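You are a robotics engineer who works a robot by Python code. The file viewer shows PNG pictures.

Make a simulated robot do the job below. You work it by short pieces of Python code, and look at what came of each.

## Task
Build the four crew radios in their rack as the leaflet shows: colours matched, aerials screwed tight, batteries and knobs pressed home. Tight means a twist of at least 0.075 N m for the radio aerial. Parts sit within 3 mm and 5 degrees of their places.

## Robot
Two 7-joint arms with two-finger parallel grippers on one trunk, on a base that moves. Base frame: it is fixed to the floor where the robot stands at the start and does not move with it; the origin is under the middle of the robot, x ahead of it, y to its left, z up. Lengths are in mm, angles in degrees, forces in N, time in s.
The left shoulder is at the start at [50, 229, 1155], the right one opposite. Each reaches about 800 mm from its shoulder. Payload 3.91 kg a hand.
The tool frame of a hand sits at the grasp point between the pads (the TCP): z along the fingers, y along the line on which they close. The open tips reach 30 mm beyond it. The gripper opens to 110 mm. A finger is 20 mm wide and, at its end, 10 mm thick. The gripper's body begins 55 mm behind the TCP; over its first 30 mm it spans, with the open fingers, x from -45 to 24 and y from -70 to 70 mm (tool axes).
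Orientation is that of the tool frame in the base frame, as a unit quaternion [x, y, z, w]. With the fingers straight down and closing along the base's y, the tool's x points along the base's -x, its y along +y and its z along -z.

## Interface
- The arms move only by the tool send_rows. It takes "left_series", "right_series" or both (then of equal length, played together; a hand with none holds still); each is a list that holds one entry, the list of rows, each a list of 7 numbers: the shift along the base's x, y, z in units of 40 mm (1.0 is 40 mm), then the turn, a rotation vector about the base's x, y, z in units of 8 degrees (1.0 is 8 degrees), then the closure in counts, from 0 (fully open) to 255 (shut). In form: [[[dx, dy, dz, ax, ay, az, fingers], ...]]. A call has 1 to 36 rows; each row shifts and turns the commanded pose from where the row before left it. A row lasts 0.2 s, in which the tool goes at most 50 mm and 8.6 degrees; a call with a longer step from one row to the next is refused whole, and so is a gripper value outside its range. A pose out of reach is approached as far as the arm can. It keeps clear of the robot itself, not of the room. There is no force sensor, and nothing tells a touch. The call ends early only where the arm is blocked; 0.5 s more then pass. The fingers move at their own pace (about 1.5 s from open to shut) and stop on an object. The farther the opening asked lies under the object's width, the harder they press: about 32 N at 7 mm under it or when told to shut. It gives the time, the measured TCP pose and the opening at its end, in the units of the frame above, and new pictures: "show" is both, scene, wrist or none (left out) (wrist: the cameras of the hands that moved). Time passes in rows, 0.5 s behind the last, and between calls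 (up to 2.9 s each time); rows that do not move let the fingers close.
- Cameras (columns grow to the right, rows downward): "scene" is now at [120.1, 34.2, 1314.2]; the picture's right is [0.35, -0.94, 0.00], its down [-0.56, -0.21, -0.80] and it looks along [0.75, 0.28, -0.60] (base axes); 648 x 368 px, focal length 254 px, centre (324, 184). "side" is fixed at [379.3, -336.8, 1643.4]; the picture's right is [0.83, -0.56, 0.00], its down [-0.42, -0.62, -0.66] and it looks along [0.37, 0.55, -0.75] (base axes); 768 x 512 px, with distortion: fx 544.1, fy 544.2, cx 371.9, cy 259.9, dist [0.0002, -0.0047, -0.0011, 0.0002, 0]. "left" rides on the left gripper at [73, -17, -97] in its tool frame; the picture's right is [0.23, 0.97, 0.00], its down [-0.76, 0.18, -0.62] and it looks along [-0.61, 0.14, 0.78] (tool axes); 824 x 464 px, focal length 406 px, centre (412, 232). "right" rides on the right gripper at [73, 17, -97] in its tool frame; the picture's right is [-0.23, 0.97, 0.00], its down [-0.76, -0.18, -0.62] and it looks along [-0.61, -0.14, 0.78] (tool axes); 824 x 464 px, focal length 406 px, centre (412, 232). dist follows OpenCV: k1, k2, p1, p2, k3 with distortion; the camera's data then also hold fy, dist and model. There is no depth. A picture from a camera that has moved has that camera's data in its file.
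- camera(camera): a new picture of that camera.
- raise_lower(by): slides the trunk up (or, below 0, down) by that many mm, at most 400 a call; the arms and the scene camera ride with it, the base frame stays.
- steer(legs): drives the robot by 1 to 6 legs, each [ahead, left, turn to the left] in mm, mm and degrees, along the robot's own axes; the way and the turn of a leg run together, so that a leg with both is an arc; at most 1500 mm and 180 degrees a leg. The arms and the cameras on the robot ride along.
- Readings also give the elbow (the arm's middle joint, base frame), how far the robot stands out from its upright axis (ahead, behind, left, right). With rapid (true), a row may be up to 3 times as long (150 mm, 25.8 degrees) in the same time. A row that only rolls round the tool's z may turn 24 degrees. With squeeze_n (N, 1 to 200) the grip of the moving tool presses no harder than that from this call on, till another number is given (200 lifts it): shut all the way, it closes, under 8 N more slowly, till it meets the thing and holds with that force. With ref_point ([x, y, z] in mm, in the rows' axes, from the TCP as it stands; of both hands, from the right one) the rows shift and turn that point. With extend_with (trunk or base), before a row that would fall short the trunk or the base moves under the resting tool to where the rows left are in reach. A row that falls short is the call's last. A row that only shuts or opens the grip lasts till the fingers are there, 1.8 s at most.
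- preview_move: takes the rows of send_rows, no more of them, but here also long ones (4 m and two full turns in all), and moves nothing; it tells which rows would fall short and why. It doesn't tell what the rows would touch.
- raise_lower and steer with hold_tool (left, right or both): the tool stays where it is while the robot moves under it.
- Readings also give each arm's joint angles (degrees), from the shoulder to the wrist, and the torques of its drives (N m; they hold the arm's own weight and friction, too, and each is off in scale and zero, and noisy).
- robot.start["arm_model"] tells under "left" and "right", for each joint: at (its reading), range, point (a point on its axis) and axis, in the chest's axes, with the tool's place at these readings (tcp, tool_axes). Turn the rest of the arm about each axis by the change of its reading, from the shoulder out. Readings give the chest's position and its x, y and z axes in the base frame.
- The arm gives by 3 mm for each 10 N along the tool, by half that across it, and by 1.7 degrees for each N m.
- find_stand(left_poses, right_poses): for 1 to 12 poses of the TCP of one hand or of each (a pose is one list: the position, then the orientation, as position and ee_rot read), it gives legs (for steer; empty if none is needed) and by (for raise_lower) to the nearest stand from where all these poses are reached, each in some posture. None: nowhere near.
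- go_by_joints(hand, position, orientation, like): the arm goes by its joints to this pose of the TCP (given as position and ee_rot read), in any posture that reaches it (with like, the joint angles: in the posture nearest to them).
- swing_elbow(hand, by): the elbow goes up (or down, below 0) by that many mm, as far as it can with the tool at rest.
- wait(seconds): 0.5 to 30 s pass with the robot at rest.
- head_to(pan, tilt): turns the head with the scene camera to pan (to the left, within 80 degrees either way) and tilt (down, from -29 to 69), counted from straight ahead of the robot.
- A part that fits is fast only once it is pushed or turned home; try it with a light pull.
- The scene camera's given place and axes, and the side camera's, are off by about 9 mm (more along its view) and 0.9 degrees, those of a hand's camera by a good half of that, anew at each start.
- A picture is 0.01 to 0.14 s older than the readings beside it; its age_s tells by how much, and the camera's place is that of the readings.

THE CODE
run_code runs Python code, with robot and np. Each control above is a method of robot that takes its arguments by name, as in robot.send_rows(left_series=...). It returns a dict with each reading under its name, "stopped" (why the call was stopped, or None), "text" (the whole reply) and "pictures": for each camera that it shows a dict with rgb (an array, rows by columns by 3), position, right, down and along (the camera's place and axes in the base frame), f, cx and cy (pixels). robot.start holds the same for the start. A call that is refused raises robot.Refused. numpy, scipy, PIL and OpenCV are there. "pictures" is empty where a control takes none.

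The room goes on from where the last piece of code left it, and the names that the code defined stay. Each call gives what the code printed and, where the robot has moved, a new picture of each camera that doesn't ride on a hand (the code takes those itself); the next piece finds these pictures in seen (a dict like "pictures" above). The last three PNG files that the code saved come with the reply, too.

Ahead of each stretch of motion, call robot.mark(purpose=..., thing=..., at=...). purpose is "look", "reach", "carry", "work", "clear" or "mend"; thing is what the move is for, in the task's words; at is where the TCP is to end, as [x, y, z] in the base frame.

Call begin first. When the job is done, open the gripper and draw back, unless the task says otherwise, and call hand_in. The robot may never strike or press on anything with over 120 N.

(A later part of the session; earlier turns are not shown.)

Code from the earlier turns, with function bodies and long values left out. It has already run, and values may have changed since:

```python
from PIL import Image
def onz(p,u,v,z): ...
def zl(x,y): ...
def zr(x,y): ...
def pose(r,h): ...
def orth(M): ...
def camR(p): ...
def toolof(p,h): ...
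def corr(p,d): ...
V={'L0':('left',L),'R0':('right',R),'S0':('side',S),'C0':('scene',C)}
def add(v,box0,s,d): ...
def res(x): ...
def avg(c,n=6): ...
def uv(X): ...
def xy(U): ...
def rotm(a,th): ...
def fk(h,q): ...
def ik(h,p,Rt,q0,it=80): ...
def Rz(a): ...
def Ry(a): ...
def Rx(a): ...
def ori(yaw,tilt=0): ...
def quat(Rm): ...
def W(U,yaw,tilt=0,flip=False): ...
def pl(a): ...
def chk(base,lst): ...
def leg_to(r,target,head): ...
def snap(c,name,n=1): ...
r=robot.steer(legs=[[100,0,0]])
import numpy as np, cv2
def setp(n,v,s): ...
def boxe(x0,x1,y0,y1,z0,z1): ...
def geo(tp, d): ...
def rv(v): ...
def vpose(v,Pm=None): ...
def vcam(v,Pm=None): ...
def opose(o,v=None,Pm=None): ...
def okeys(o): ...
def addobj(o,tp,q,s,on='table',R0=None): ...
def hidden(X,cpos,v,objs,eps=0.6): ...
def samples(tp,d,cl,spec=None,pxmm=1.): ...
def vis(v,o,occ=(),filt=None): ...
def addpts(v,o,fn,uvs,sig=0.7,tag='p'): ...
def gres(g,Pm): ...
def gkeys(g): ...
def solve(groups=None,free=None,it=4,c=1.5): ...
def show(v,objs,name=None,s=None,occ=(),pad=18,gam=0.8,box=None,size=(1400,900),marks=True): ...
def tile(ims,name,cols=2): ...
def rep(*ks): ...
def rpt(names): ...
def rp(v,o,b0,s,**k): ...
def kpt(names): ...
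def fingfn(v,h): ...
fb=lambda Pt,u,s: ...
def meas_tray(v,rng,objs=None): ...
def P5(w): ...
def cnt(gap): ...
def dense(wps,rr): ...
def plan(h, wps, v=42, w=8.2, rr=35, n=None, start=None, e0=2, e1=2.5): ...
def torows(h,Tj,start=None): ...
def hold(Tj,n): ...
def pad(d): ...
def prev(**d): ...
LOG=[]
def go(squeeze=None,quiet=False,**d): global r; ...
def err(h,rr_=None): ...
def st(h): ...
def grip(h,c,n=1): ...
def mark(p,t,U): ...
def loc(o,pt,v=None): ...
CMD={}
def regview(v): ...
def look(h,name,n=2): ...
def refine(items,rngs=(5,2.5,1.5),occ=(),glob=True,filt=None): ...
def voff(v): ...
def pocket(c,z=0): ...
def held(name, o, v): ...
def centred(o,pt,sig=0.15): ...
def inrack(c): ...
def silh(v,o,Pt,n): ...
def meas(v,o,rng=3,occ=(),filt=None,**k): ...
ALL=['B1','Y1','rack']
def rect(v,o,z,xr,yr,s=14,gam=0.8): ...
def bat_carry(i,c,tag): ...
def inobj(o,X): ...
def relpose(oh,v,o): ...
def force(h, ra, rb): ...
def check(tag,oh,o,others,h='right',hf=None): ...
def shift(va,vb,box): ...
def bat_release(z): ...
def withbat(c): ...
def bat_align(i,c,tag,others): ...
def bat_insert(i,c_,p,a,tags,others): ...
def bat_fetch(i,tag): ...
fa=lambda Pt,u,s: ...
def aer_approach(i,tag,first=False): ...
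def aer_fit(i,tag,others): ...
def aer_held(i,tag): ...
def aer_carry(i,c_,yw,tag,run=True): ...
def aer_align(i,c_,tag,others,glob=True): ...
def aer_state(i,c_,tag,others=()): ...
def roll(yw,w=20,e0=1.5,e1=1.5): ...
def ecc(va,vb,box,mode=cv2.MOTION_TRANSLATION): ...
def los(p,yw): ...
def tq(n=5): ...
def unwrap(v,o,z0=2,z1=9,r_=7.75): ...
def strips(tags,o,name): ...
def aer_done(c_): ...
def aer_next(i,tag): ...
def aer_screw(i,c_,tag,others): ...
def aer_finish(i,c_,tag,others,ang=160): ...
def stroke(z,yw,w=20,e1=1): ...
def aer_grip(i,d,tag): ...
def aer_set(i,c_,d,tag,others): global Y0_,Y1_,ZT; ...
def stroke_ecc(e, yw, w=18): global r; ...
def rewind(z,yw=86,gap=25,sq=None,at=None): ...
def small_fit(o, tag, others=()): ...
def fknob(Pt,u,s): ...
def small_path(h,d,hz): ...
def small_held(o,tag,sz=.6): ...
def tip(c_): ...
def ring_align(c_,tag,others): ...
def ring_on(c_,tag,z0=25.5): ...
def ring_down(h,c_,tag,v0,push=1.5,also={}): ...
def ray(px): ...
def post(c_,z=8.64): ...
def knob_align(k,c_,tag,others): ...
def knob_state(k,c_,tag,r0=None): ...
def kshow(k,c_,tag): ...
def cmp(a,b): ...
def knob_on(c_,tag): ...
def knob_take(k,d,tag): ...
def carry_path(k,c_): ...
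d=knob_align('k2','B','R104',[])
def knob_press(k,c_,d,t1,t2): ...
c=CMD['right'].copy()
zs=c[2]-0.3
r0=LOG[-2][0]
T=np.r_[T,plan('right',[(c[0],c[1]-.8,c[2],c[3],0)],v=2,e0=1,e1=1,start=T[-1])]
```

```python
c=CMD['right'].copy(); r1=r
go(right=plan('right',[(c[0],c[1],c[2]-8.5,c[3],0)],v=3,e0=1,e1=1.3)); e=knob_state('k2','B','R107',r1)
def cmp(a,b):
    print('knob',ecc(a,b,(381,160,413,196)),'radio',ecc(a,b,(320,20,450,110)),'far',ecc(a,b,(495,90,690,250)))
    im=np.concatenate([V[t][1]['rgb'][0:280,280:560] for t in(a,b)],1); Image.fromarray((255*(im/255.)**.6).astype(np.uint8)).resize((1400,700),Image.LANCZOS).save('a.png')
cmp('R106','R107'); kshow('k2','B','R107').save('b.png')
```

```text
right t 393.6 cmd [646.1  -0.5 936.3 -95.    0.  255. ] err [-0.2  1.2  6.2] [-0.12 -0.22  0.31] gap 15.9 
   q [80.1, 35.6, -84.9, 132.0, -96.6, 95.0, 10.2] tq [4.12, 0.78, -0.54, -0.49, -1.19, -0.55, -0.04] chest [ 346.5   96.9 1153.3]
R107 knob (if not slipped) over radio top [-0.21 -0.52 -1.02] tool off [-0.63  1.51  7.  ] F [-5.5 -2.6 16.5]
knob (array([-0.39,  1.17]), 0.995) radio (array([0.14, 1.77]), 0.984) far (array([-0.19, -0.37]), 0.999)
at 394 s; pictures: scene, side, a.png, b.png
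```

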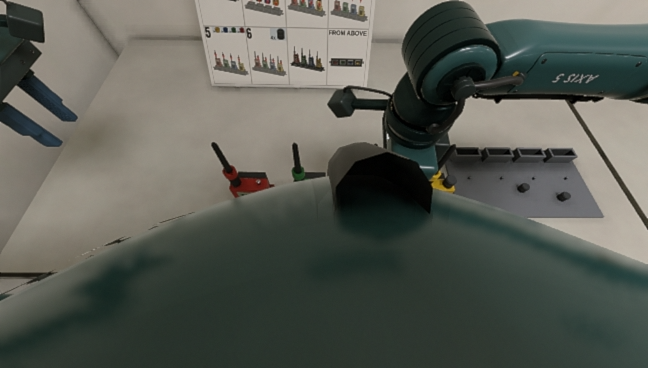

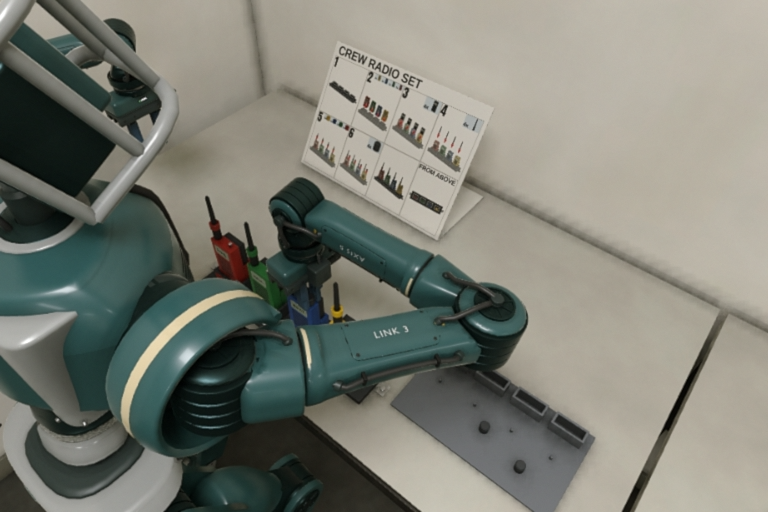

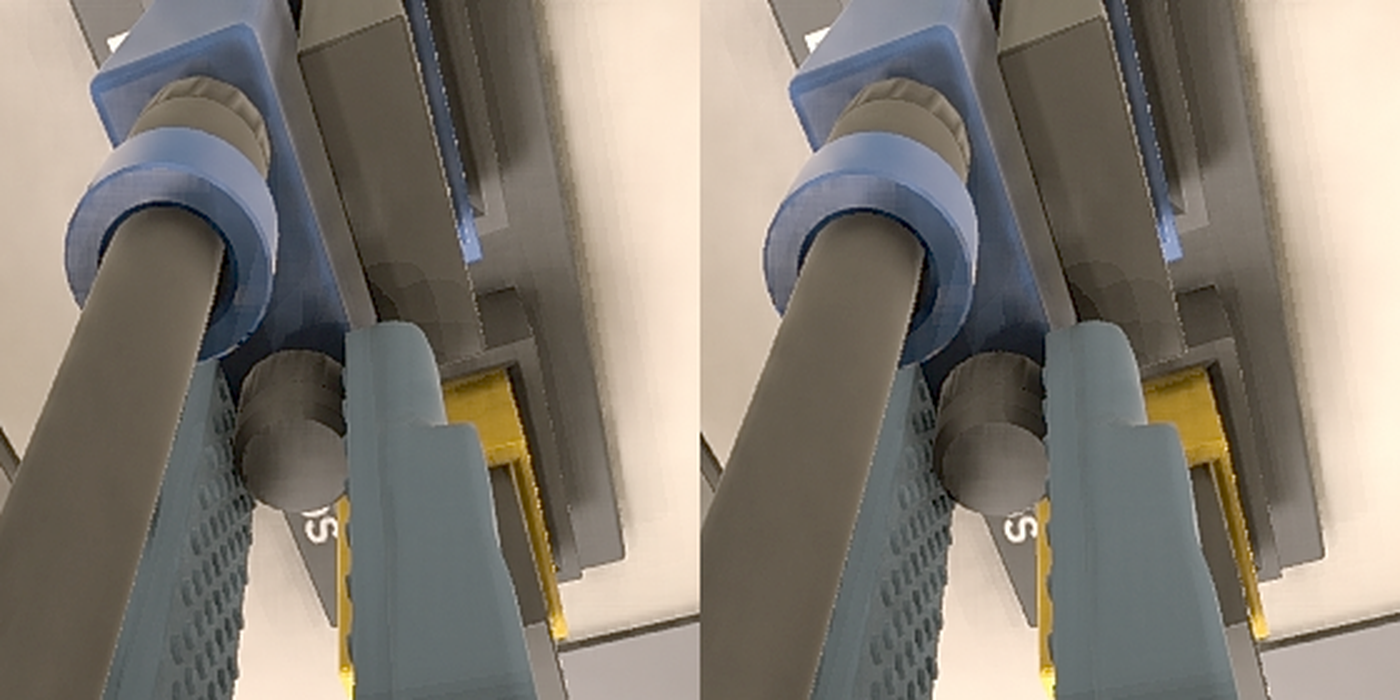

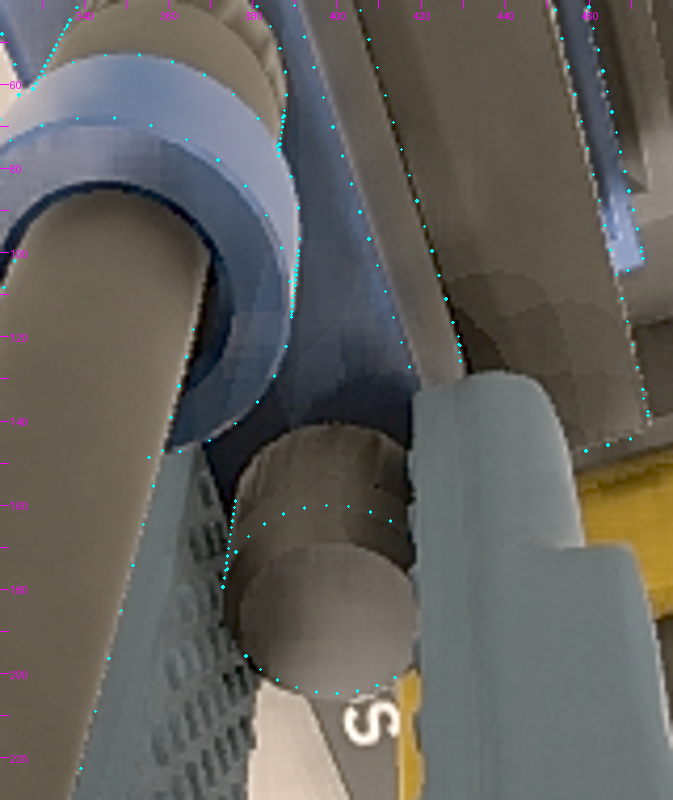

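```python
c=CMD['right'].copy(); zn=c[2]+7.0
go(right=plan('right',[(c[0],c[1],zn+7.5,c[3],0)],v=5,e0=1,e1=1.5)); look('right','R108'); print(force('right',r1,r)); cmp('R107','R108')
```

```text
right t 394.7 cmd [646.1  -0.5 950.8 -95.    0.  255. ] err [ 0.5  1.1 -0.9] [-0.25 -0.03  0.15] gap 15.8 
   q [80.8, 35.5, -84.0, 131.9, -95.2, 95.6, 10.3] tq [8.22, 0.47, 3.88, 1.37, -0.02, 0.01, -0.06] chest [ 346.6   96.4 1154.1]
[-0.76  0.24 -4.44]
knob (array([0.23, 0.38]), 0.998) radio (array([0.21, 0.07]), 0.996) far (array([-3.11, -4.53]), 0.998)
at 395 s; pictures: scene, side, a.png
```

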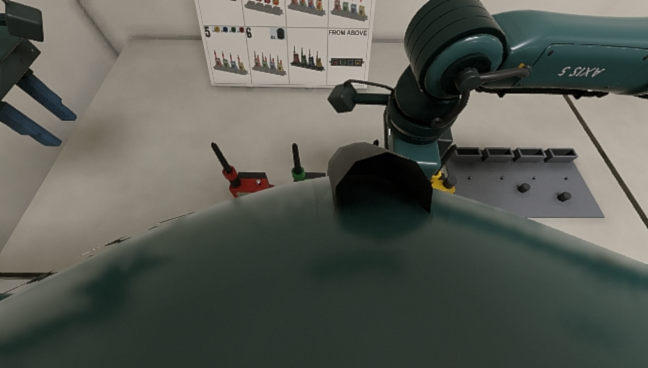

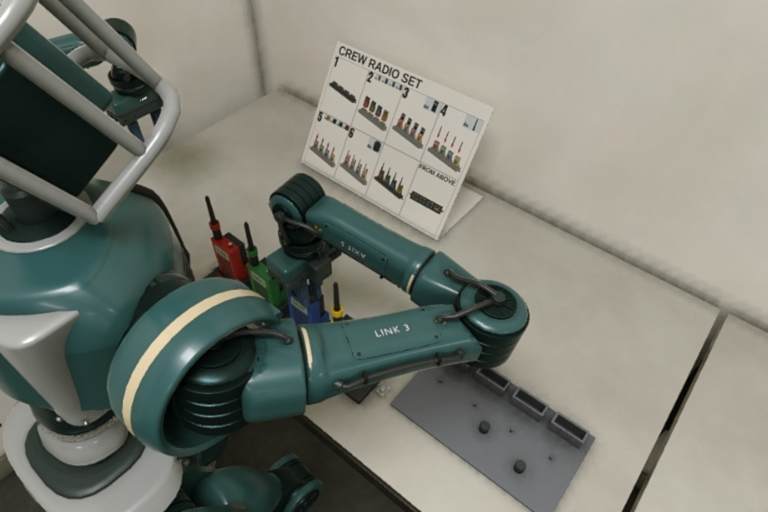

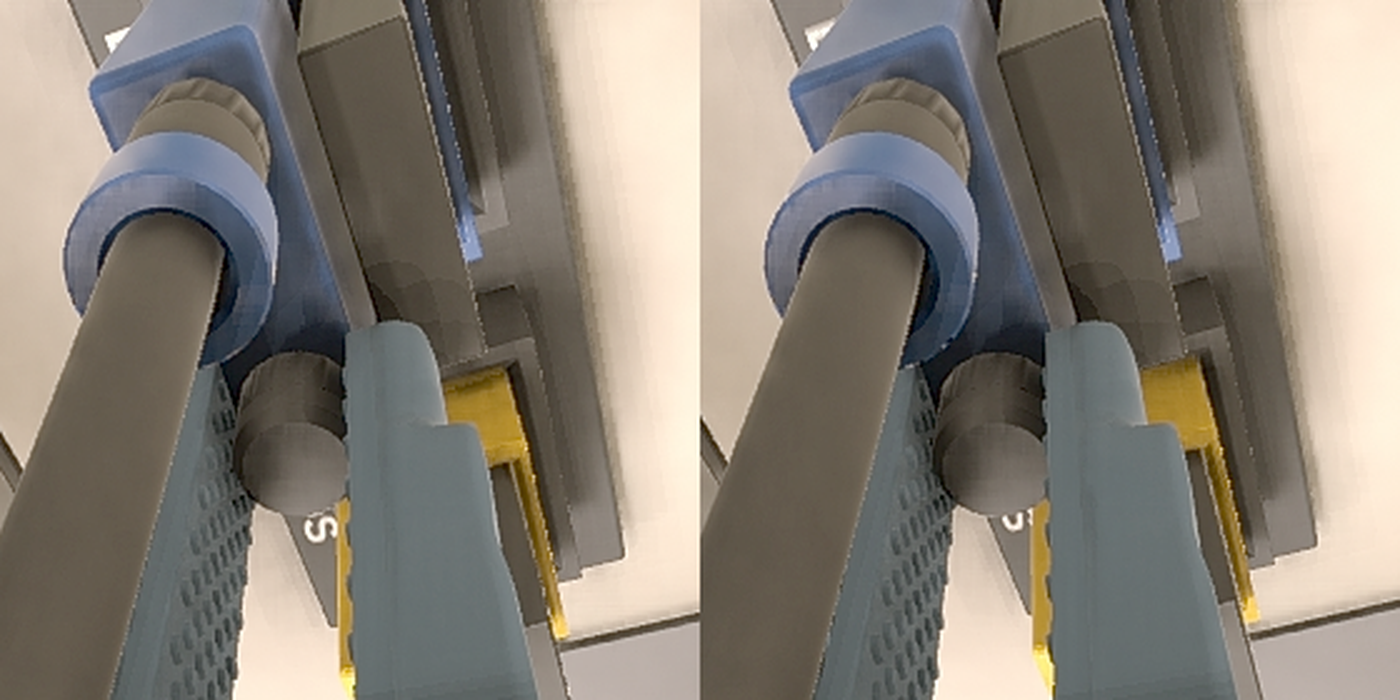

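```python
def knob_leave(c_,zn,tag):
    c=CMD['right'].copy(); mark('work','knob',(c[0],c[1],zn-.6))
    go(right=plan('right',[(c[0],c[1],zn-.6,c[3],0)],v=5,e0=1,e1=2),quiet=True)
    mark('clear','knob',(c[0],c[1],980)); go(right=grip('right',cnt(34))); look('right',tag); return knob_on(c_,tag)
def back_path(k):
    c=CMD['right'].copy(); q=loc(k,(0,0,0))
    return plan('right',[(c[0],c[1],982,-95,0),(725,c[1]-6,987,-95,0),(725,-140,987,-95,0),(q[0]+4,q[1]+12,915,-90,0),(q[0],q[1],880,-90,0),(q[0],q[1],848,-90,0)],rr=[18,45,50,40,20],e1=3)
knob_leave('B',zn,'R109').save('a.png')
T=back_path('k3'); print(T.round(0)); q=loc('k3',(0,0,0)); mark('reach','knob',(q[0],q[1],817.5))
go(right=T); look('right','R110'); d=small_fit('k3','R110',[])
show('R110',['k3','k4'],'b.png',gam=0.6,box=(300,20,520,260),size=(800,800))
```

```text
right t 396.3 cmd [646.1  -0.5 942.7 -95.    0.  176.2] err [-0.3  1.1 -1.2] [ 0.16 -0.03  0.15] gap 33.5 
   q [79.7, 36.0, -84.9, 132.2, -96.9, 94.8, 10.1] tq [7.9, 0.42, 2.96, 1.5, -0.07, -0.11, 0.0] chest [ 346.5   96.4 1154.1]
o_Bc [  0.34 -50.42  13.82  -0.01   0.08   0.07] +- [0.14 0.19 0.24 0.11 0.08 0.07]
o_knobB [-10.28 -17.92 116.42   0.    -0.17  -0.05] +- [0.11 0.19 0.42 0.   0.62 0.49]
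[[ 646.   -0.  958.  -95.    0.  176.]
 [ 665.   -2.  983.  -95.    0.  176.]
 [ 705.   -9.  986.  -95.    0.  176.]
 [ 725.  -43.  987.  -95.    0.  176.]
 [ 725.  -84.  987.  -95.    0.  176.]
 [ 724. -125.  985.  -95.    0.  176.]
 [ 722. -165.  976.  -94.    0.  176.]
 [ 719. -204.  961.  -93.    0.  176.]
 [ 715. -242.  946.  -92.    0.  176.]
 [ 711. -280.  930.  -91.    0.  176.]
 [ 707. -316.  910.  -90.    0.  176.]
 [ 704. -329.  878.  -90.    0.  176.]
 [ 703. -330.  856.  -90.    0.  176.]
 [ 703. -330.  848.  -90.    0.  176.]]
right t 399.5 cmd [ 703.5 -330.4  848.   -90.     0.   176.2] err [1.3 0.8 0.9] [ 0.18  0.14 -0.04] gap 33.5 
   q [64.0, 84.0, -84.3, 109.5, -99.4, 71.9, -63.4] tq [5.02, 6.66, 3.47, 1.78, -0.11, -0.16, 0.0] chest [ 346.2   96.5 1155.7]
k3 - tool [ -1.29  -0.83 -65.14] tool off [1.27 0.82 0.66]
at 400 s; pictures: scene, side, a.png, b.png
```

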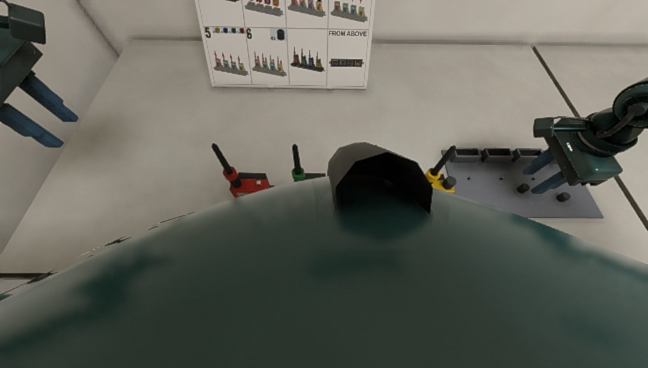

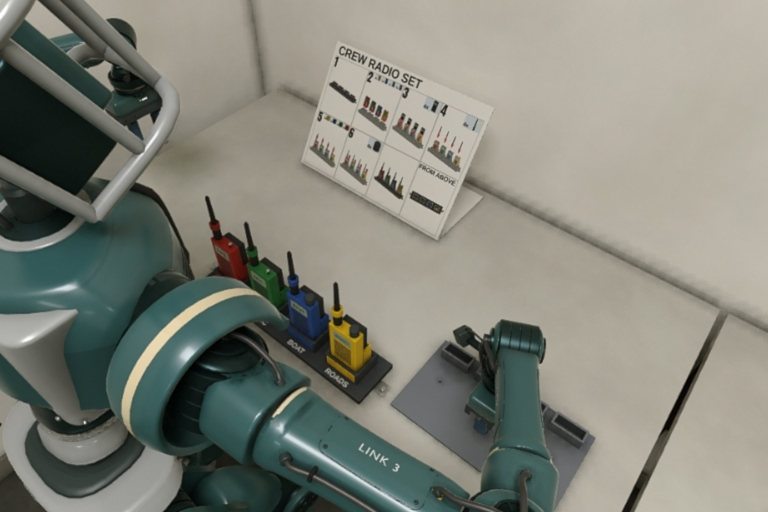

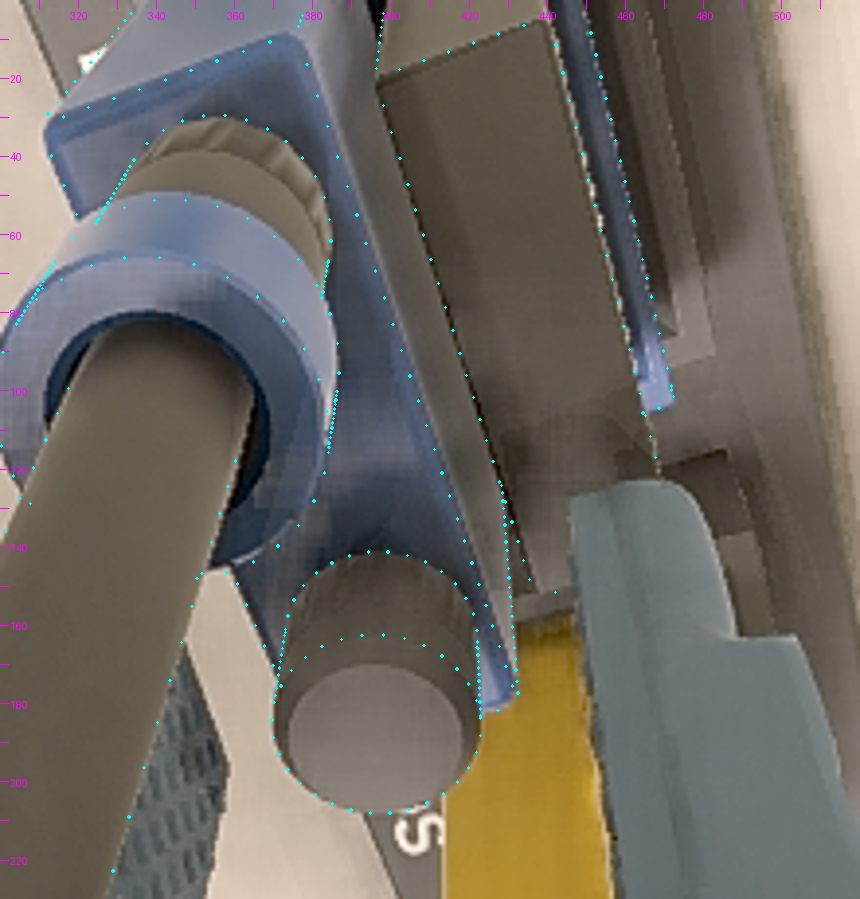

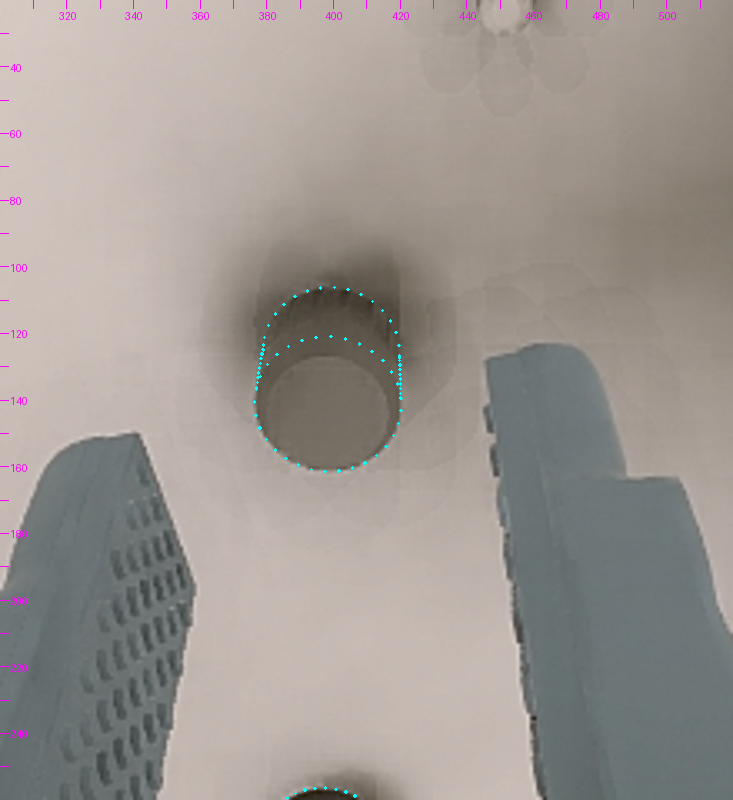

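```python
im=knob_take('k3',d,'R111'); im.save('b.png')
assert 15<r['right_finger_gap']<17
T=carry_path('k3','G'); prev(right=T)
p=post('G'); mark('carry','knob',(p[0],p[1],944))
go(right=T); look('right','R112'); d=knob_align('k3','G','R112',[]); print('elbow',uv(np.array(r['right_elbow'])))
show('R112',['k3h','Gc','aerG','ringG','btG','Bc'],'a.png',gam=0.6,occ=ALL,box=(260,0,580,340),size=(1000,1060))
```

```text
right t 401.6 cmd [ 702.6 -331.   817.2  -90.     0.   255. ] err [ 1.   1.5 -1. ] [ 0.18  0.14 -0.13] gap 16.1 
   q [60.7, 82.0, -86.1, 106.9, -101.5, 67.3, -63.2] tq [5.0, 7.11, 3.38, 1.77, -0.07, -0.15, -0.02] chest [ 346.2   96.5 1155.7]
o_k3h [ -0.51  -0.11 -33.36   0.    -0.09   0.09] +- [0.29 0.13 0.47 0.   0.37 0.83]
17 rows; every row is in reach
right t 405.4 cmd [645.3 101.5 956.9 -95.    0.  255. ] err [ 2.4  0.6 -1.9] [0.09 0.06 0.15] gap 16.1 
   q [83.2, 14.5, -85.7, 118.9, -94.5, 95.4, 18.4] tq [7.96, 0.88, 3.75, 1.26, -0.15, -0.23, -0.03] chest [ 347.5   96.6 1153. ]
post - knob [-1.69 -1.15 -2.4 ] rel (array([ -8.46, -16.65, 126.3 ]), array([ -0.06,   0.17, -93.42])) tool off (array([ 1.78,  0.62, -1.95]), array([ 0.1 , -0.08,  0.17]))
o_k3h [ -0.53  -0.1  -33.33   0.    -0.05   0.04] +- [0.26 0.12 0.45 0.   0.35 0.73]
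o_Gc [ 0.83 50.09 14.07 -1.33 -0.04 -0.17] +- [0.11 0.18 0.21 0.09 0.09 0.07]
elbow [ 696.5 -197.  1119.2]
at 405 s; pictures: scene, side, b.png, a.png
```

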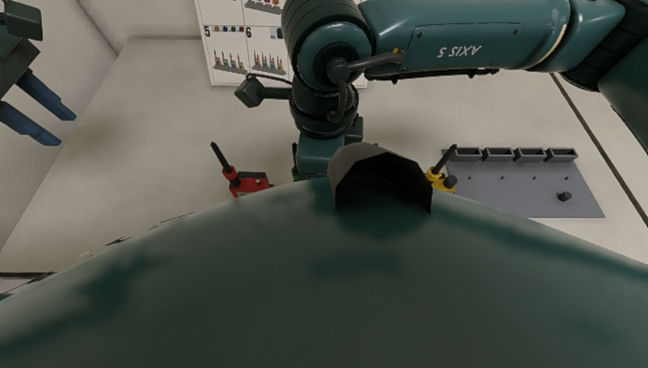

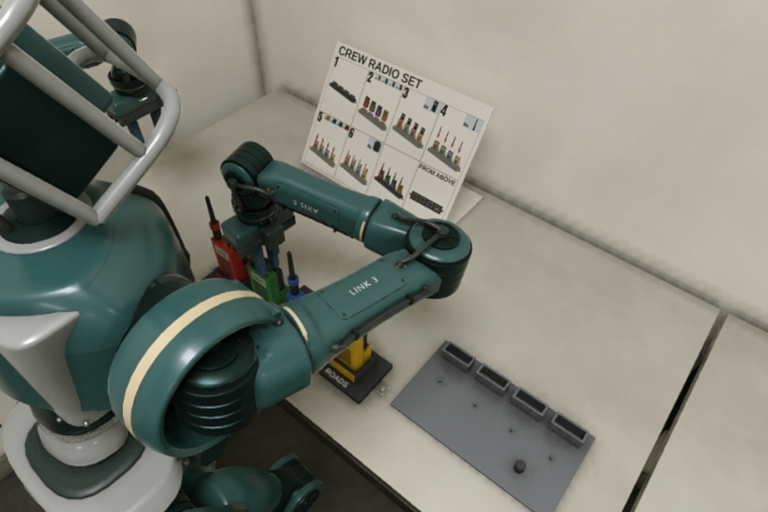

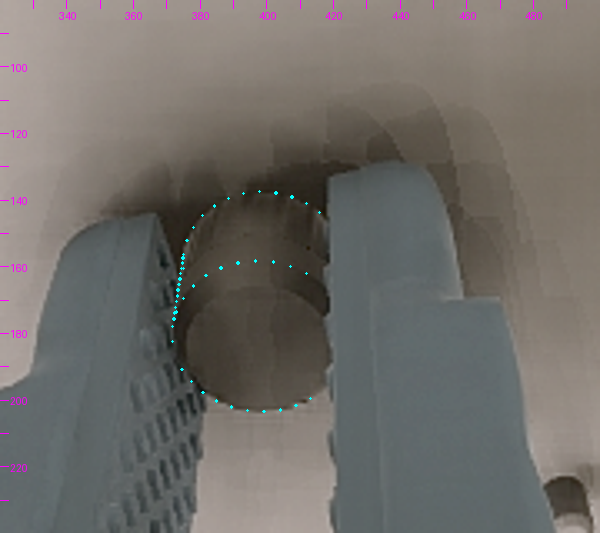

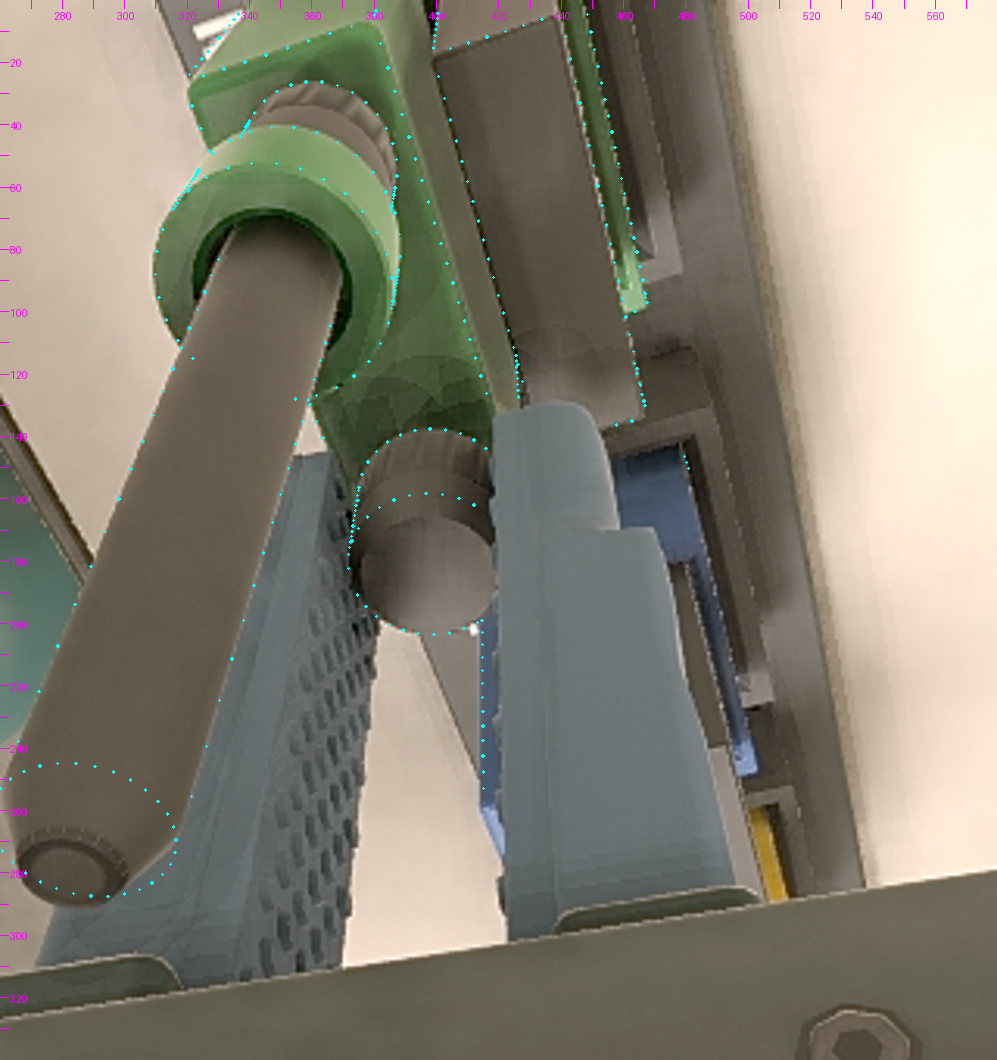

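```python
BIAS=np.array([-0.1,-0.4,0])
c=CMD['right'].copy(); dd=d+BIAS
mark('work','knob',(c[0]+dd[0],c[1]+dd[1],944))
go(right=plan('right',[(c[0]+dd[0],c[1]+dd[1],c[2]-.5,c[3],0)],v=3,e0=1,e1=1)); look('right','R113'); d=knob_align('k3','G','R113',[])
```

```text
right t 406.2 cmd [643.5  99.9 956.4 -95.    0.  255. ] err [ 0.6 -0.2 -1.1] [0.09 0.06 0.31] gap 16.1 
   q [83.1, 14.8, -85.7, 119.7, -94.6, 95.4, 18.9] tq [7.75, 0.9, 3.9, 1.47, -0.1, -0.2, 0.01] chest [ 347.5   96.6 1153. ]
post - knob [ 1.    0.82 -2.34] rel (array([-11.1 , -18.67, 126.24]), array([ -0.03,   0.24, -93.37])) tool off (array([ 0.92,  0.16, -1.42]), array([ 0.11, -0.07,  0.27]))
o_k3h [ -0.56  -0.1  -33.28   0.    -0.07   0.08] +- [0.24 0.11 0.43 0.   0.34 0.68]
o_Gc [ 0.81 50.08 14.18 -1.29 -0.05 -0.15] +- [0.1  0.17 0.2  0.08 0.08 0.07]
at 406 s; pictures: scene, side
```

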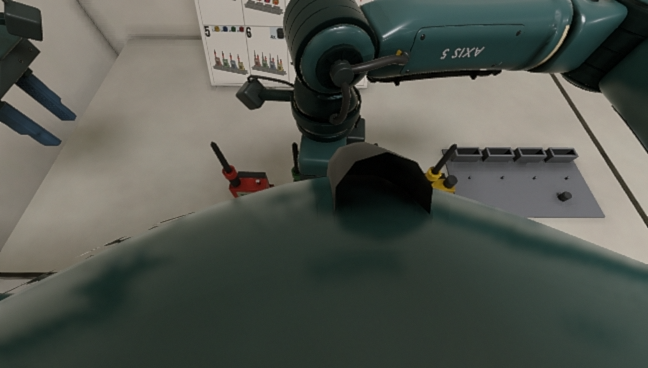

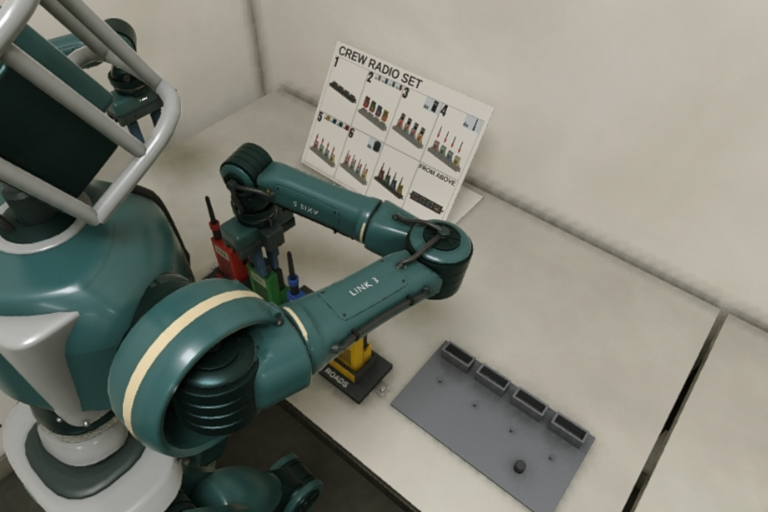

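```python
dd=np.array([1.15,0.45,d[2]-0.5])
out=knob_press('k3','G',dd,'R114','R115'); print(out and out[0])
kshow('k3','G','R115' if out else 'R114').save('b.png')
```

```text
right t 407.5 cmd [644.7 100.4 945.2 -95.    0.  255. ] err [ 0.8  0.  -1.6] [0.   0.   0.15] gap 16.1 
   q [82.2, 14.8, -86.9, 119.3, -96.1, 94.6, 18.5] tq [7.85, 0.72, 3.65, 1.75, -0.25, -0.3, -0.01] chest [ 347.3   96.5 1152.9]
R114 knob (if not slipped) over radio top [-0.1  -0.65  0.14] tool off [ 0.67 -0.08 -1.09] F [ 0.4 -0.1  0.1]
right t 408.6 cmd [644.7 100.4 935.9 -95.    0.  255. ] err [0.6 0.1 7.2] [ 0.13 -0.19  0.31] gap 15.9 
   q [82.1, 14.8, -87.0, 119.3, -96.4, 94.6, 18.6] tq [4.13, -0.39, -0.9, 0.21, -0.86, -1.04, -0.01] chest [ 346.    95.1 1152.6]
R115 knob (if not slipped) over radio top [-0.12 -0.71 -0.55] tool off [ 0.51 -0.17  7.52] F [-2.  -6.2 18.5]
knob (array([-0.25, -0.01]), 0.998) radio (array([0.25, 0.05]), 0.994) far (array([-0.43,  0.57]), 1.0)
944.8785442222578
at 409 s; pictures: scene, side, a.png, b.png
```

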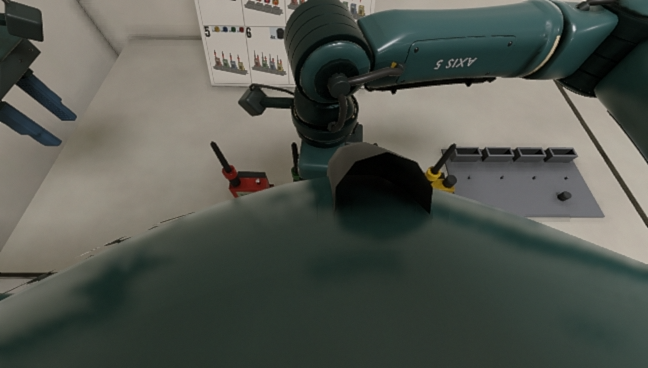

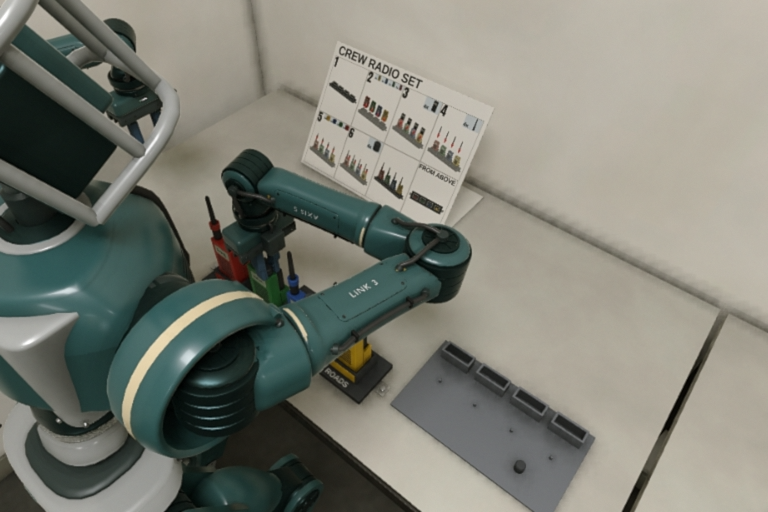

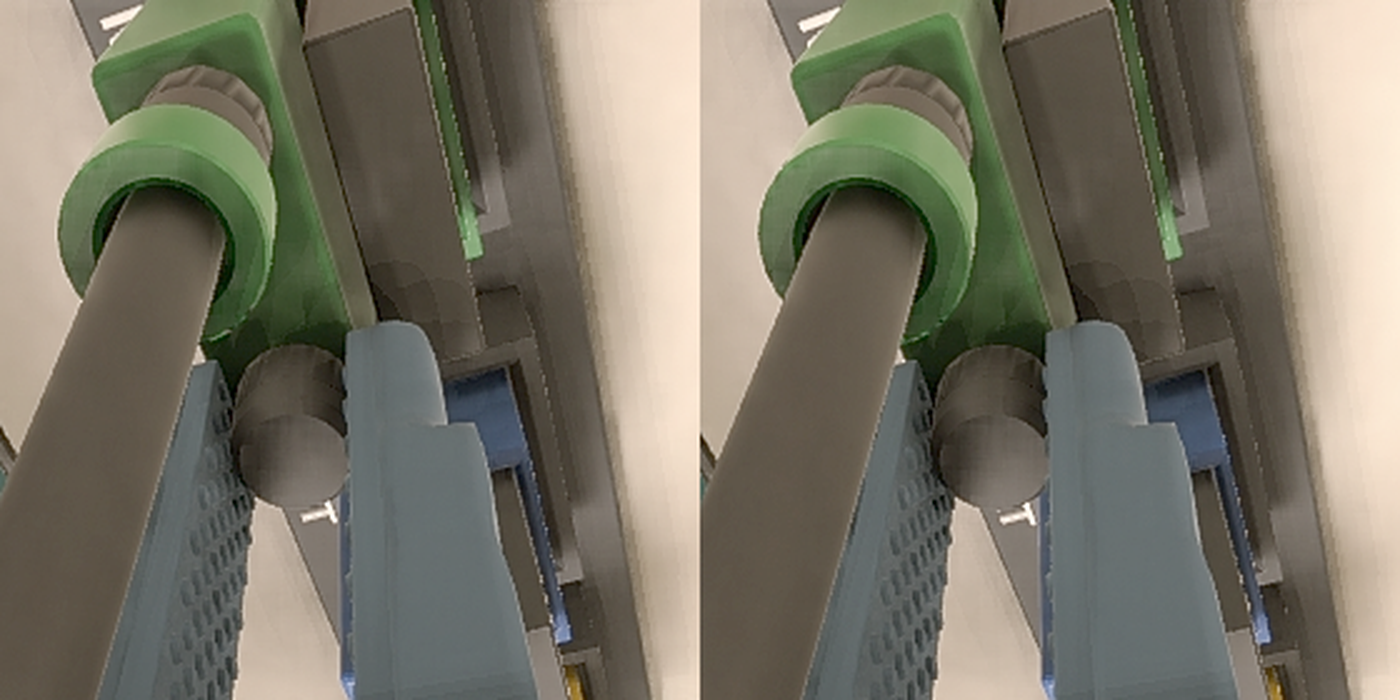

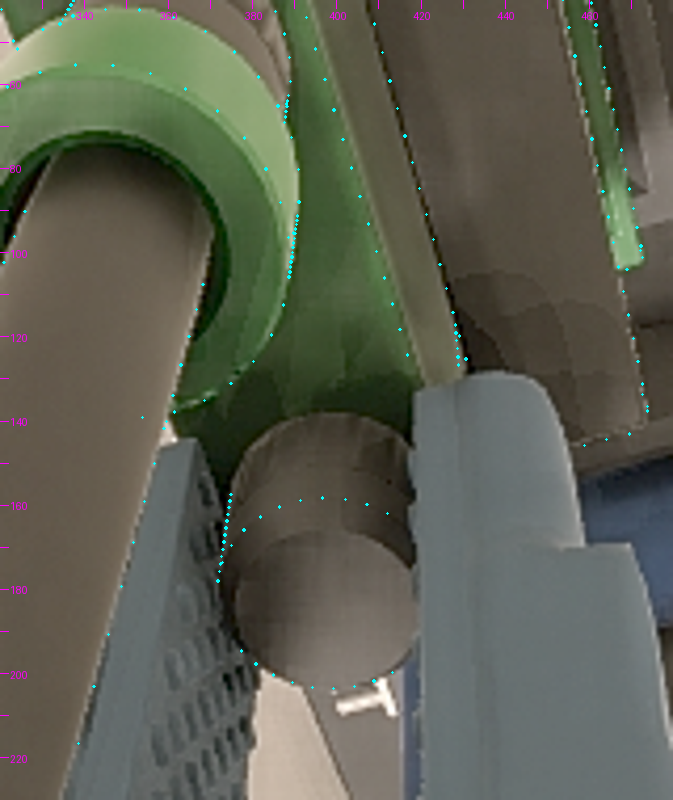

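```python
c=CMD['right'].copy(); zn=c[2]+8.3; r1=out[1]
go(right=plan('right',[(c[0],c[1],zn+7,c[3],0)],v=5,e0=1,e1=1.5)); look('right','R116'); print(force('right',r1,r)); cmp('R115','R116')
```

```text
right t 409.9 cmd [644.7 100.4 951.2 -95.    0.  255. ] err [-0.3  1.6 -0.9] [ 0.06 -0.09  0.15] gap 16.2 
   q [82.7, 14.6, -86.3, 119.2, -95.2, 95.1, 18.6] tq [8.98, -0.18, 4.39, 1.33, -0.06, -0.11, 0.01] chest [ 347.5   96.9 1152.9]
[-0.29 -1.41 -2.83]
knob (array([-0.04,  1.1 ]), 0.997) radio (array([-0.23,  0.13]), 0.993) far (array([-1.35, -4.51]), 0.999)
at 410 s; pictures: scene, side, a.png
```

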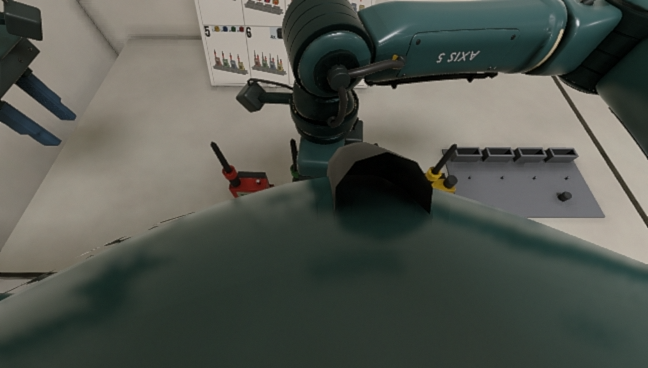

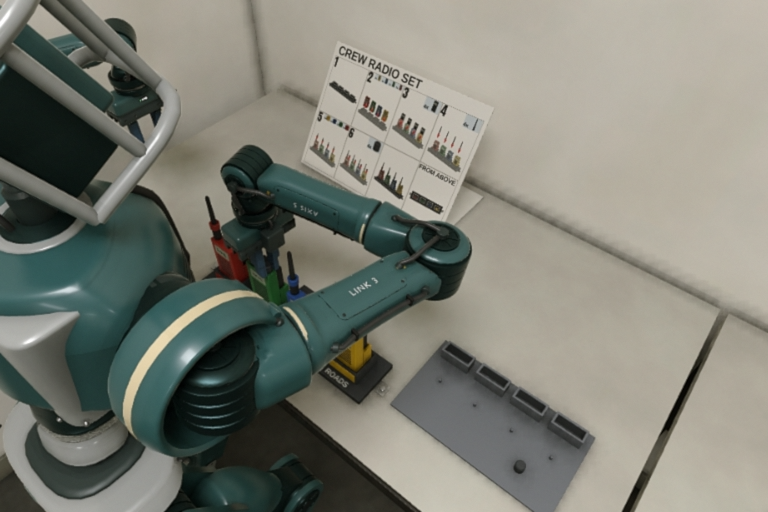

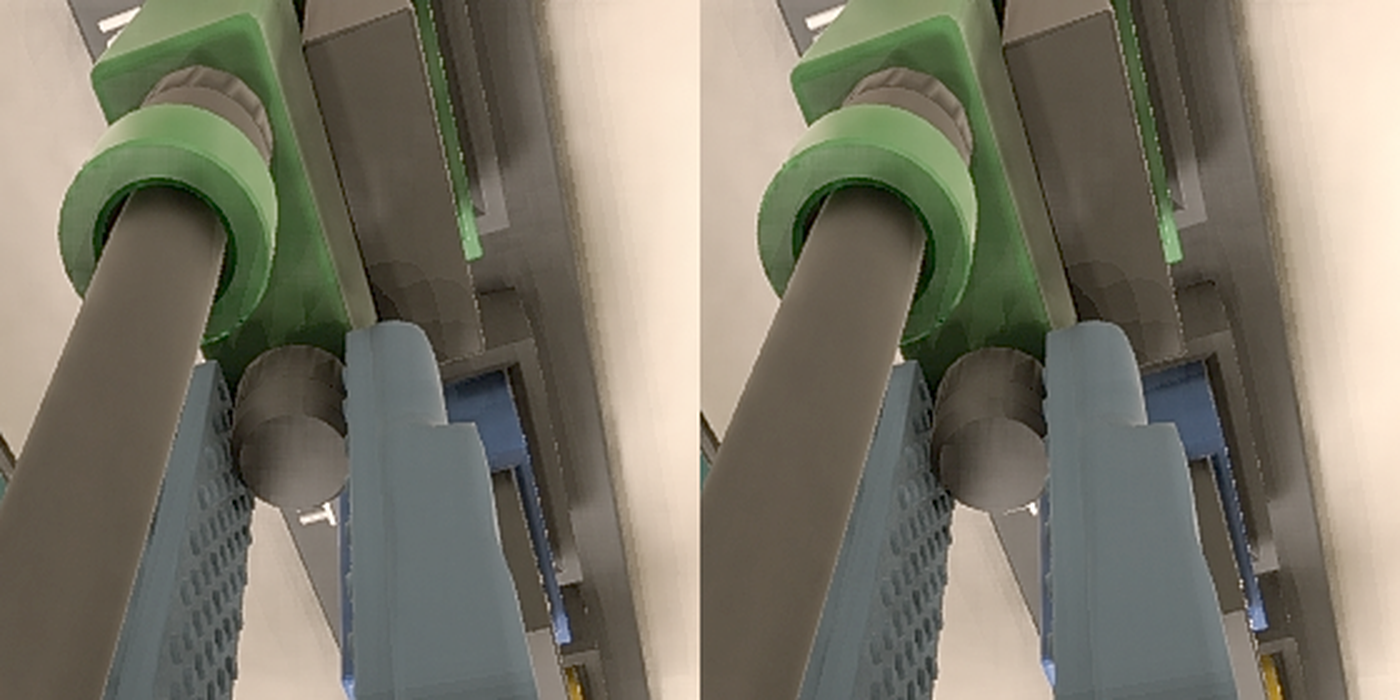

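```python
knob_leave('G',zn,'R117').save('a.png')
T=back_path('k4'); q=loc('k4',(0,0,0)); print(q); prev(right=T); mark('reach','knob',(q[0],q[1],817.5))
go(right=T); look('right','R118'); d=small_fit('k4','R118',[])
show('R118',['k4'],'b.png',gam=0.6,box=(300,20,520,260),size=(800,800))
```

```text
right t 411.6 cmd [644.7 100.4 943.6 -95.    0.  176.2] err [-0.5  0.4 -1. ] [ 0.19 -0.28  0.31] gap 33.8 
   q [82.0, 14.9, -87.1, 119.5, -96.6, 94.4, 18.7] tq [7.98, 0.45, 3.58, 1.33, -0.04, -0.16, -0.05] chest [ 347.3   96.9 1153. ]
o_Gc [ 0.56 50.29 13.94 -0.82 -0.13 -0.02] +- [0.14 0.2  0.24 0.11 0.08 0.07]
o_knobG [-10.21 -17.97 116.58   0.    -0.04  -0.06] +- [0.11 0.19 0.43 0.   0.62 0.49]
[ 682.89 -408.13  783.54]
18 rows; every row is in reach
right t 415.7 cmd [ 682.9 -408.1  848.   -90.     0.   176.2] err [ 1.5  1.6 -2.4] [-0.25 -0.05 -0.04] gap 33.8 
   q [62.5, 91.2, -84.6, 102.3, -94.6, 68.4, -78.0] tq [3.92, 7.38, 3.58, 1.11, -0.18, -0.24, 0.01] chest [ 346.2   95.5 1153.5]
k4 - tool [ -0.32  -0.99 -63.53] tool off [ 0.41  0.94 -0.91]
at 416 s; pictures: scene, side, a.png, b.png
```

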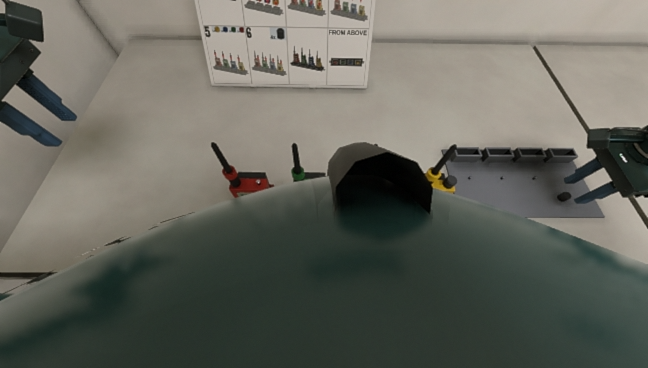

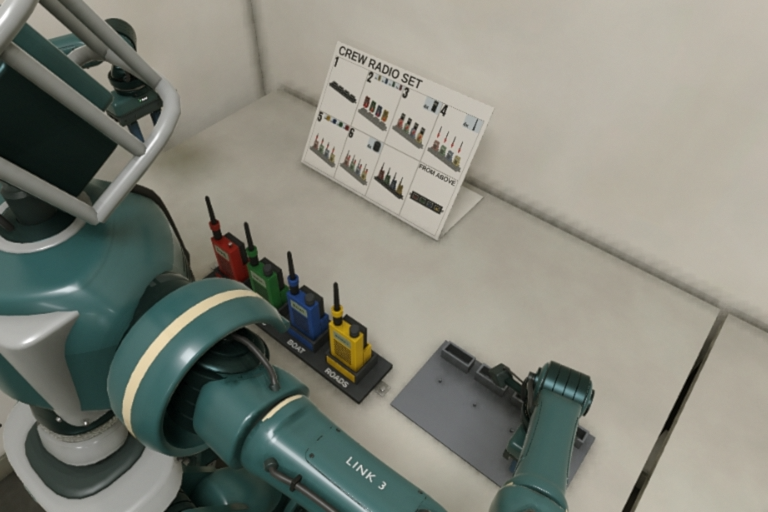

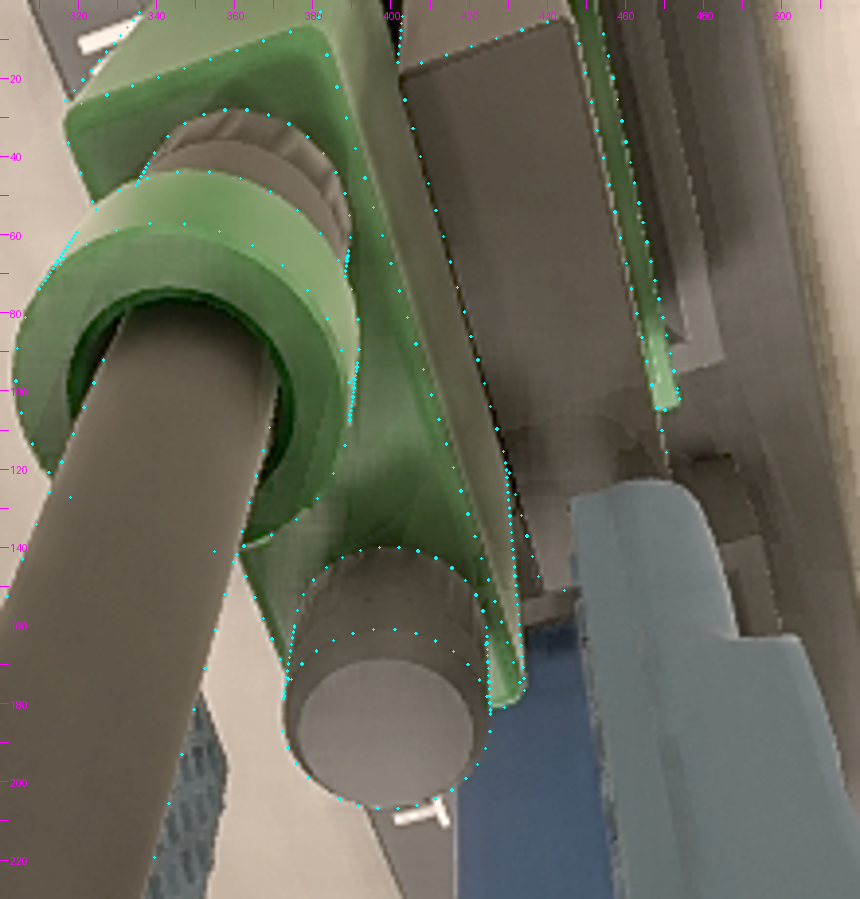

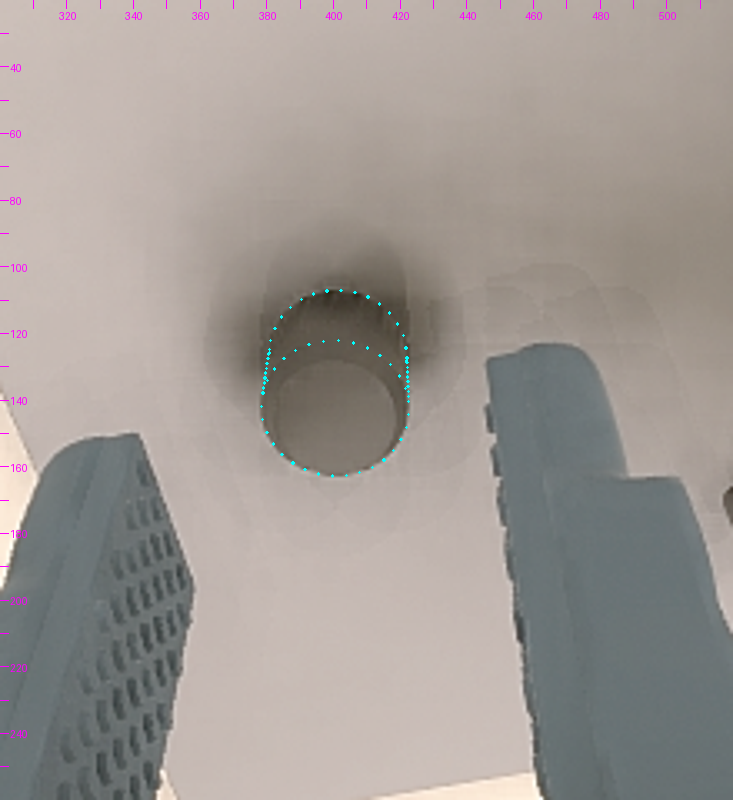

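```python
im=knob_take('k4',d,'R119'); im.save('b.png')
assert 15<r['right_finger_gap']<17
T=carry_path('k4','R'); T[-1,2]+=0.5; T[-3:,1]-=0.6; prev(right=T)
p=post('R'); mark('carry','knob',(p[0],p[1],944))
go(right=hold(T,1)); look('right','R120'); d=knob_align('k4','R','R120',[]); print('elbow',uv(np.array(r['right_elbow'])))
show('R120',['k4h','Rc','aerR','ringR','btR','Gc'],'a.png',gam=0.6,occ=ALL,box=(260,0,580,340),size=(1000,1060))
```

```text
right t 417.6 cmd [ 682.7 -408.8  818.8  -90.     0.   255. ] err [0.5 0.9 0.1] [-0.25 -0.05 -0.04] gap 15.6 
   q [59.8, 89.1, -86.5, 100.0, -95.7, 63.9, -77.9] tq [4.23, 8.58, 3.64, 1.22, -0.05, -0.18, 0.01] chest [ 346.3   95.4 1153.5]
o_k4h [  0.15  -0.21 -34.8    0.    -0.04   0.27] +- [0.3  0.14 0.47 0.   0.37 0.82]
21 rows; every row is in reach
right t 422.2 cmd [645.2 200.6 958.6 -95.    0.  255. ] err [ 0.5  1.1 -0.3] [ 0.16 -0.03 -0.02] gap 15.6 
   q [83.9, -3.9, -86.6, 101.4, -95.2, 94.8, 19.6] tq [8.32, -0.39, 3.99, 1.19, -0.04, -0.18, -0.08] chest [ 346.3   96.4 1155.5]
post - knob [-0.21  0.22 -4.89] rel (array([ -9.9 , -18.05, 128.79]), array([  0.33,   0.45, -93.75])) tool off (array([ 0.33,  0.3 , -0.19]), array([ 0.07, -0.09,  0.07]))
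o_k4h [  0.03  -0.15 -34.68   0.    -0.     0.25] +- [0.26 0.12 0.44 0.   0.35 0.71]
o_Rc [  0.49 149.89  13.72  -1.11  -0.05  -0.17] +- [0.11 0.19 0.21 0.09 0.09 0.07]
elbow [ 700.68  -95.08 1123.9 ]
at 422 s; pictures: scene, side, b.png, a.png
```

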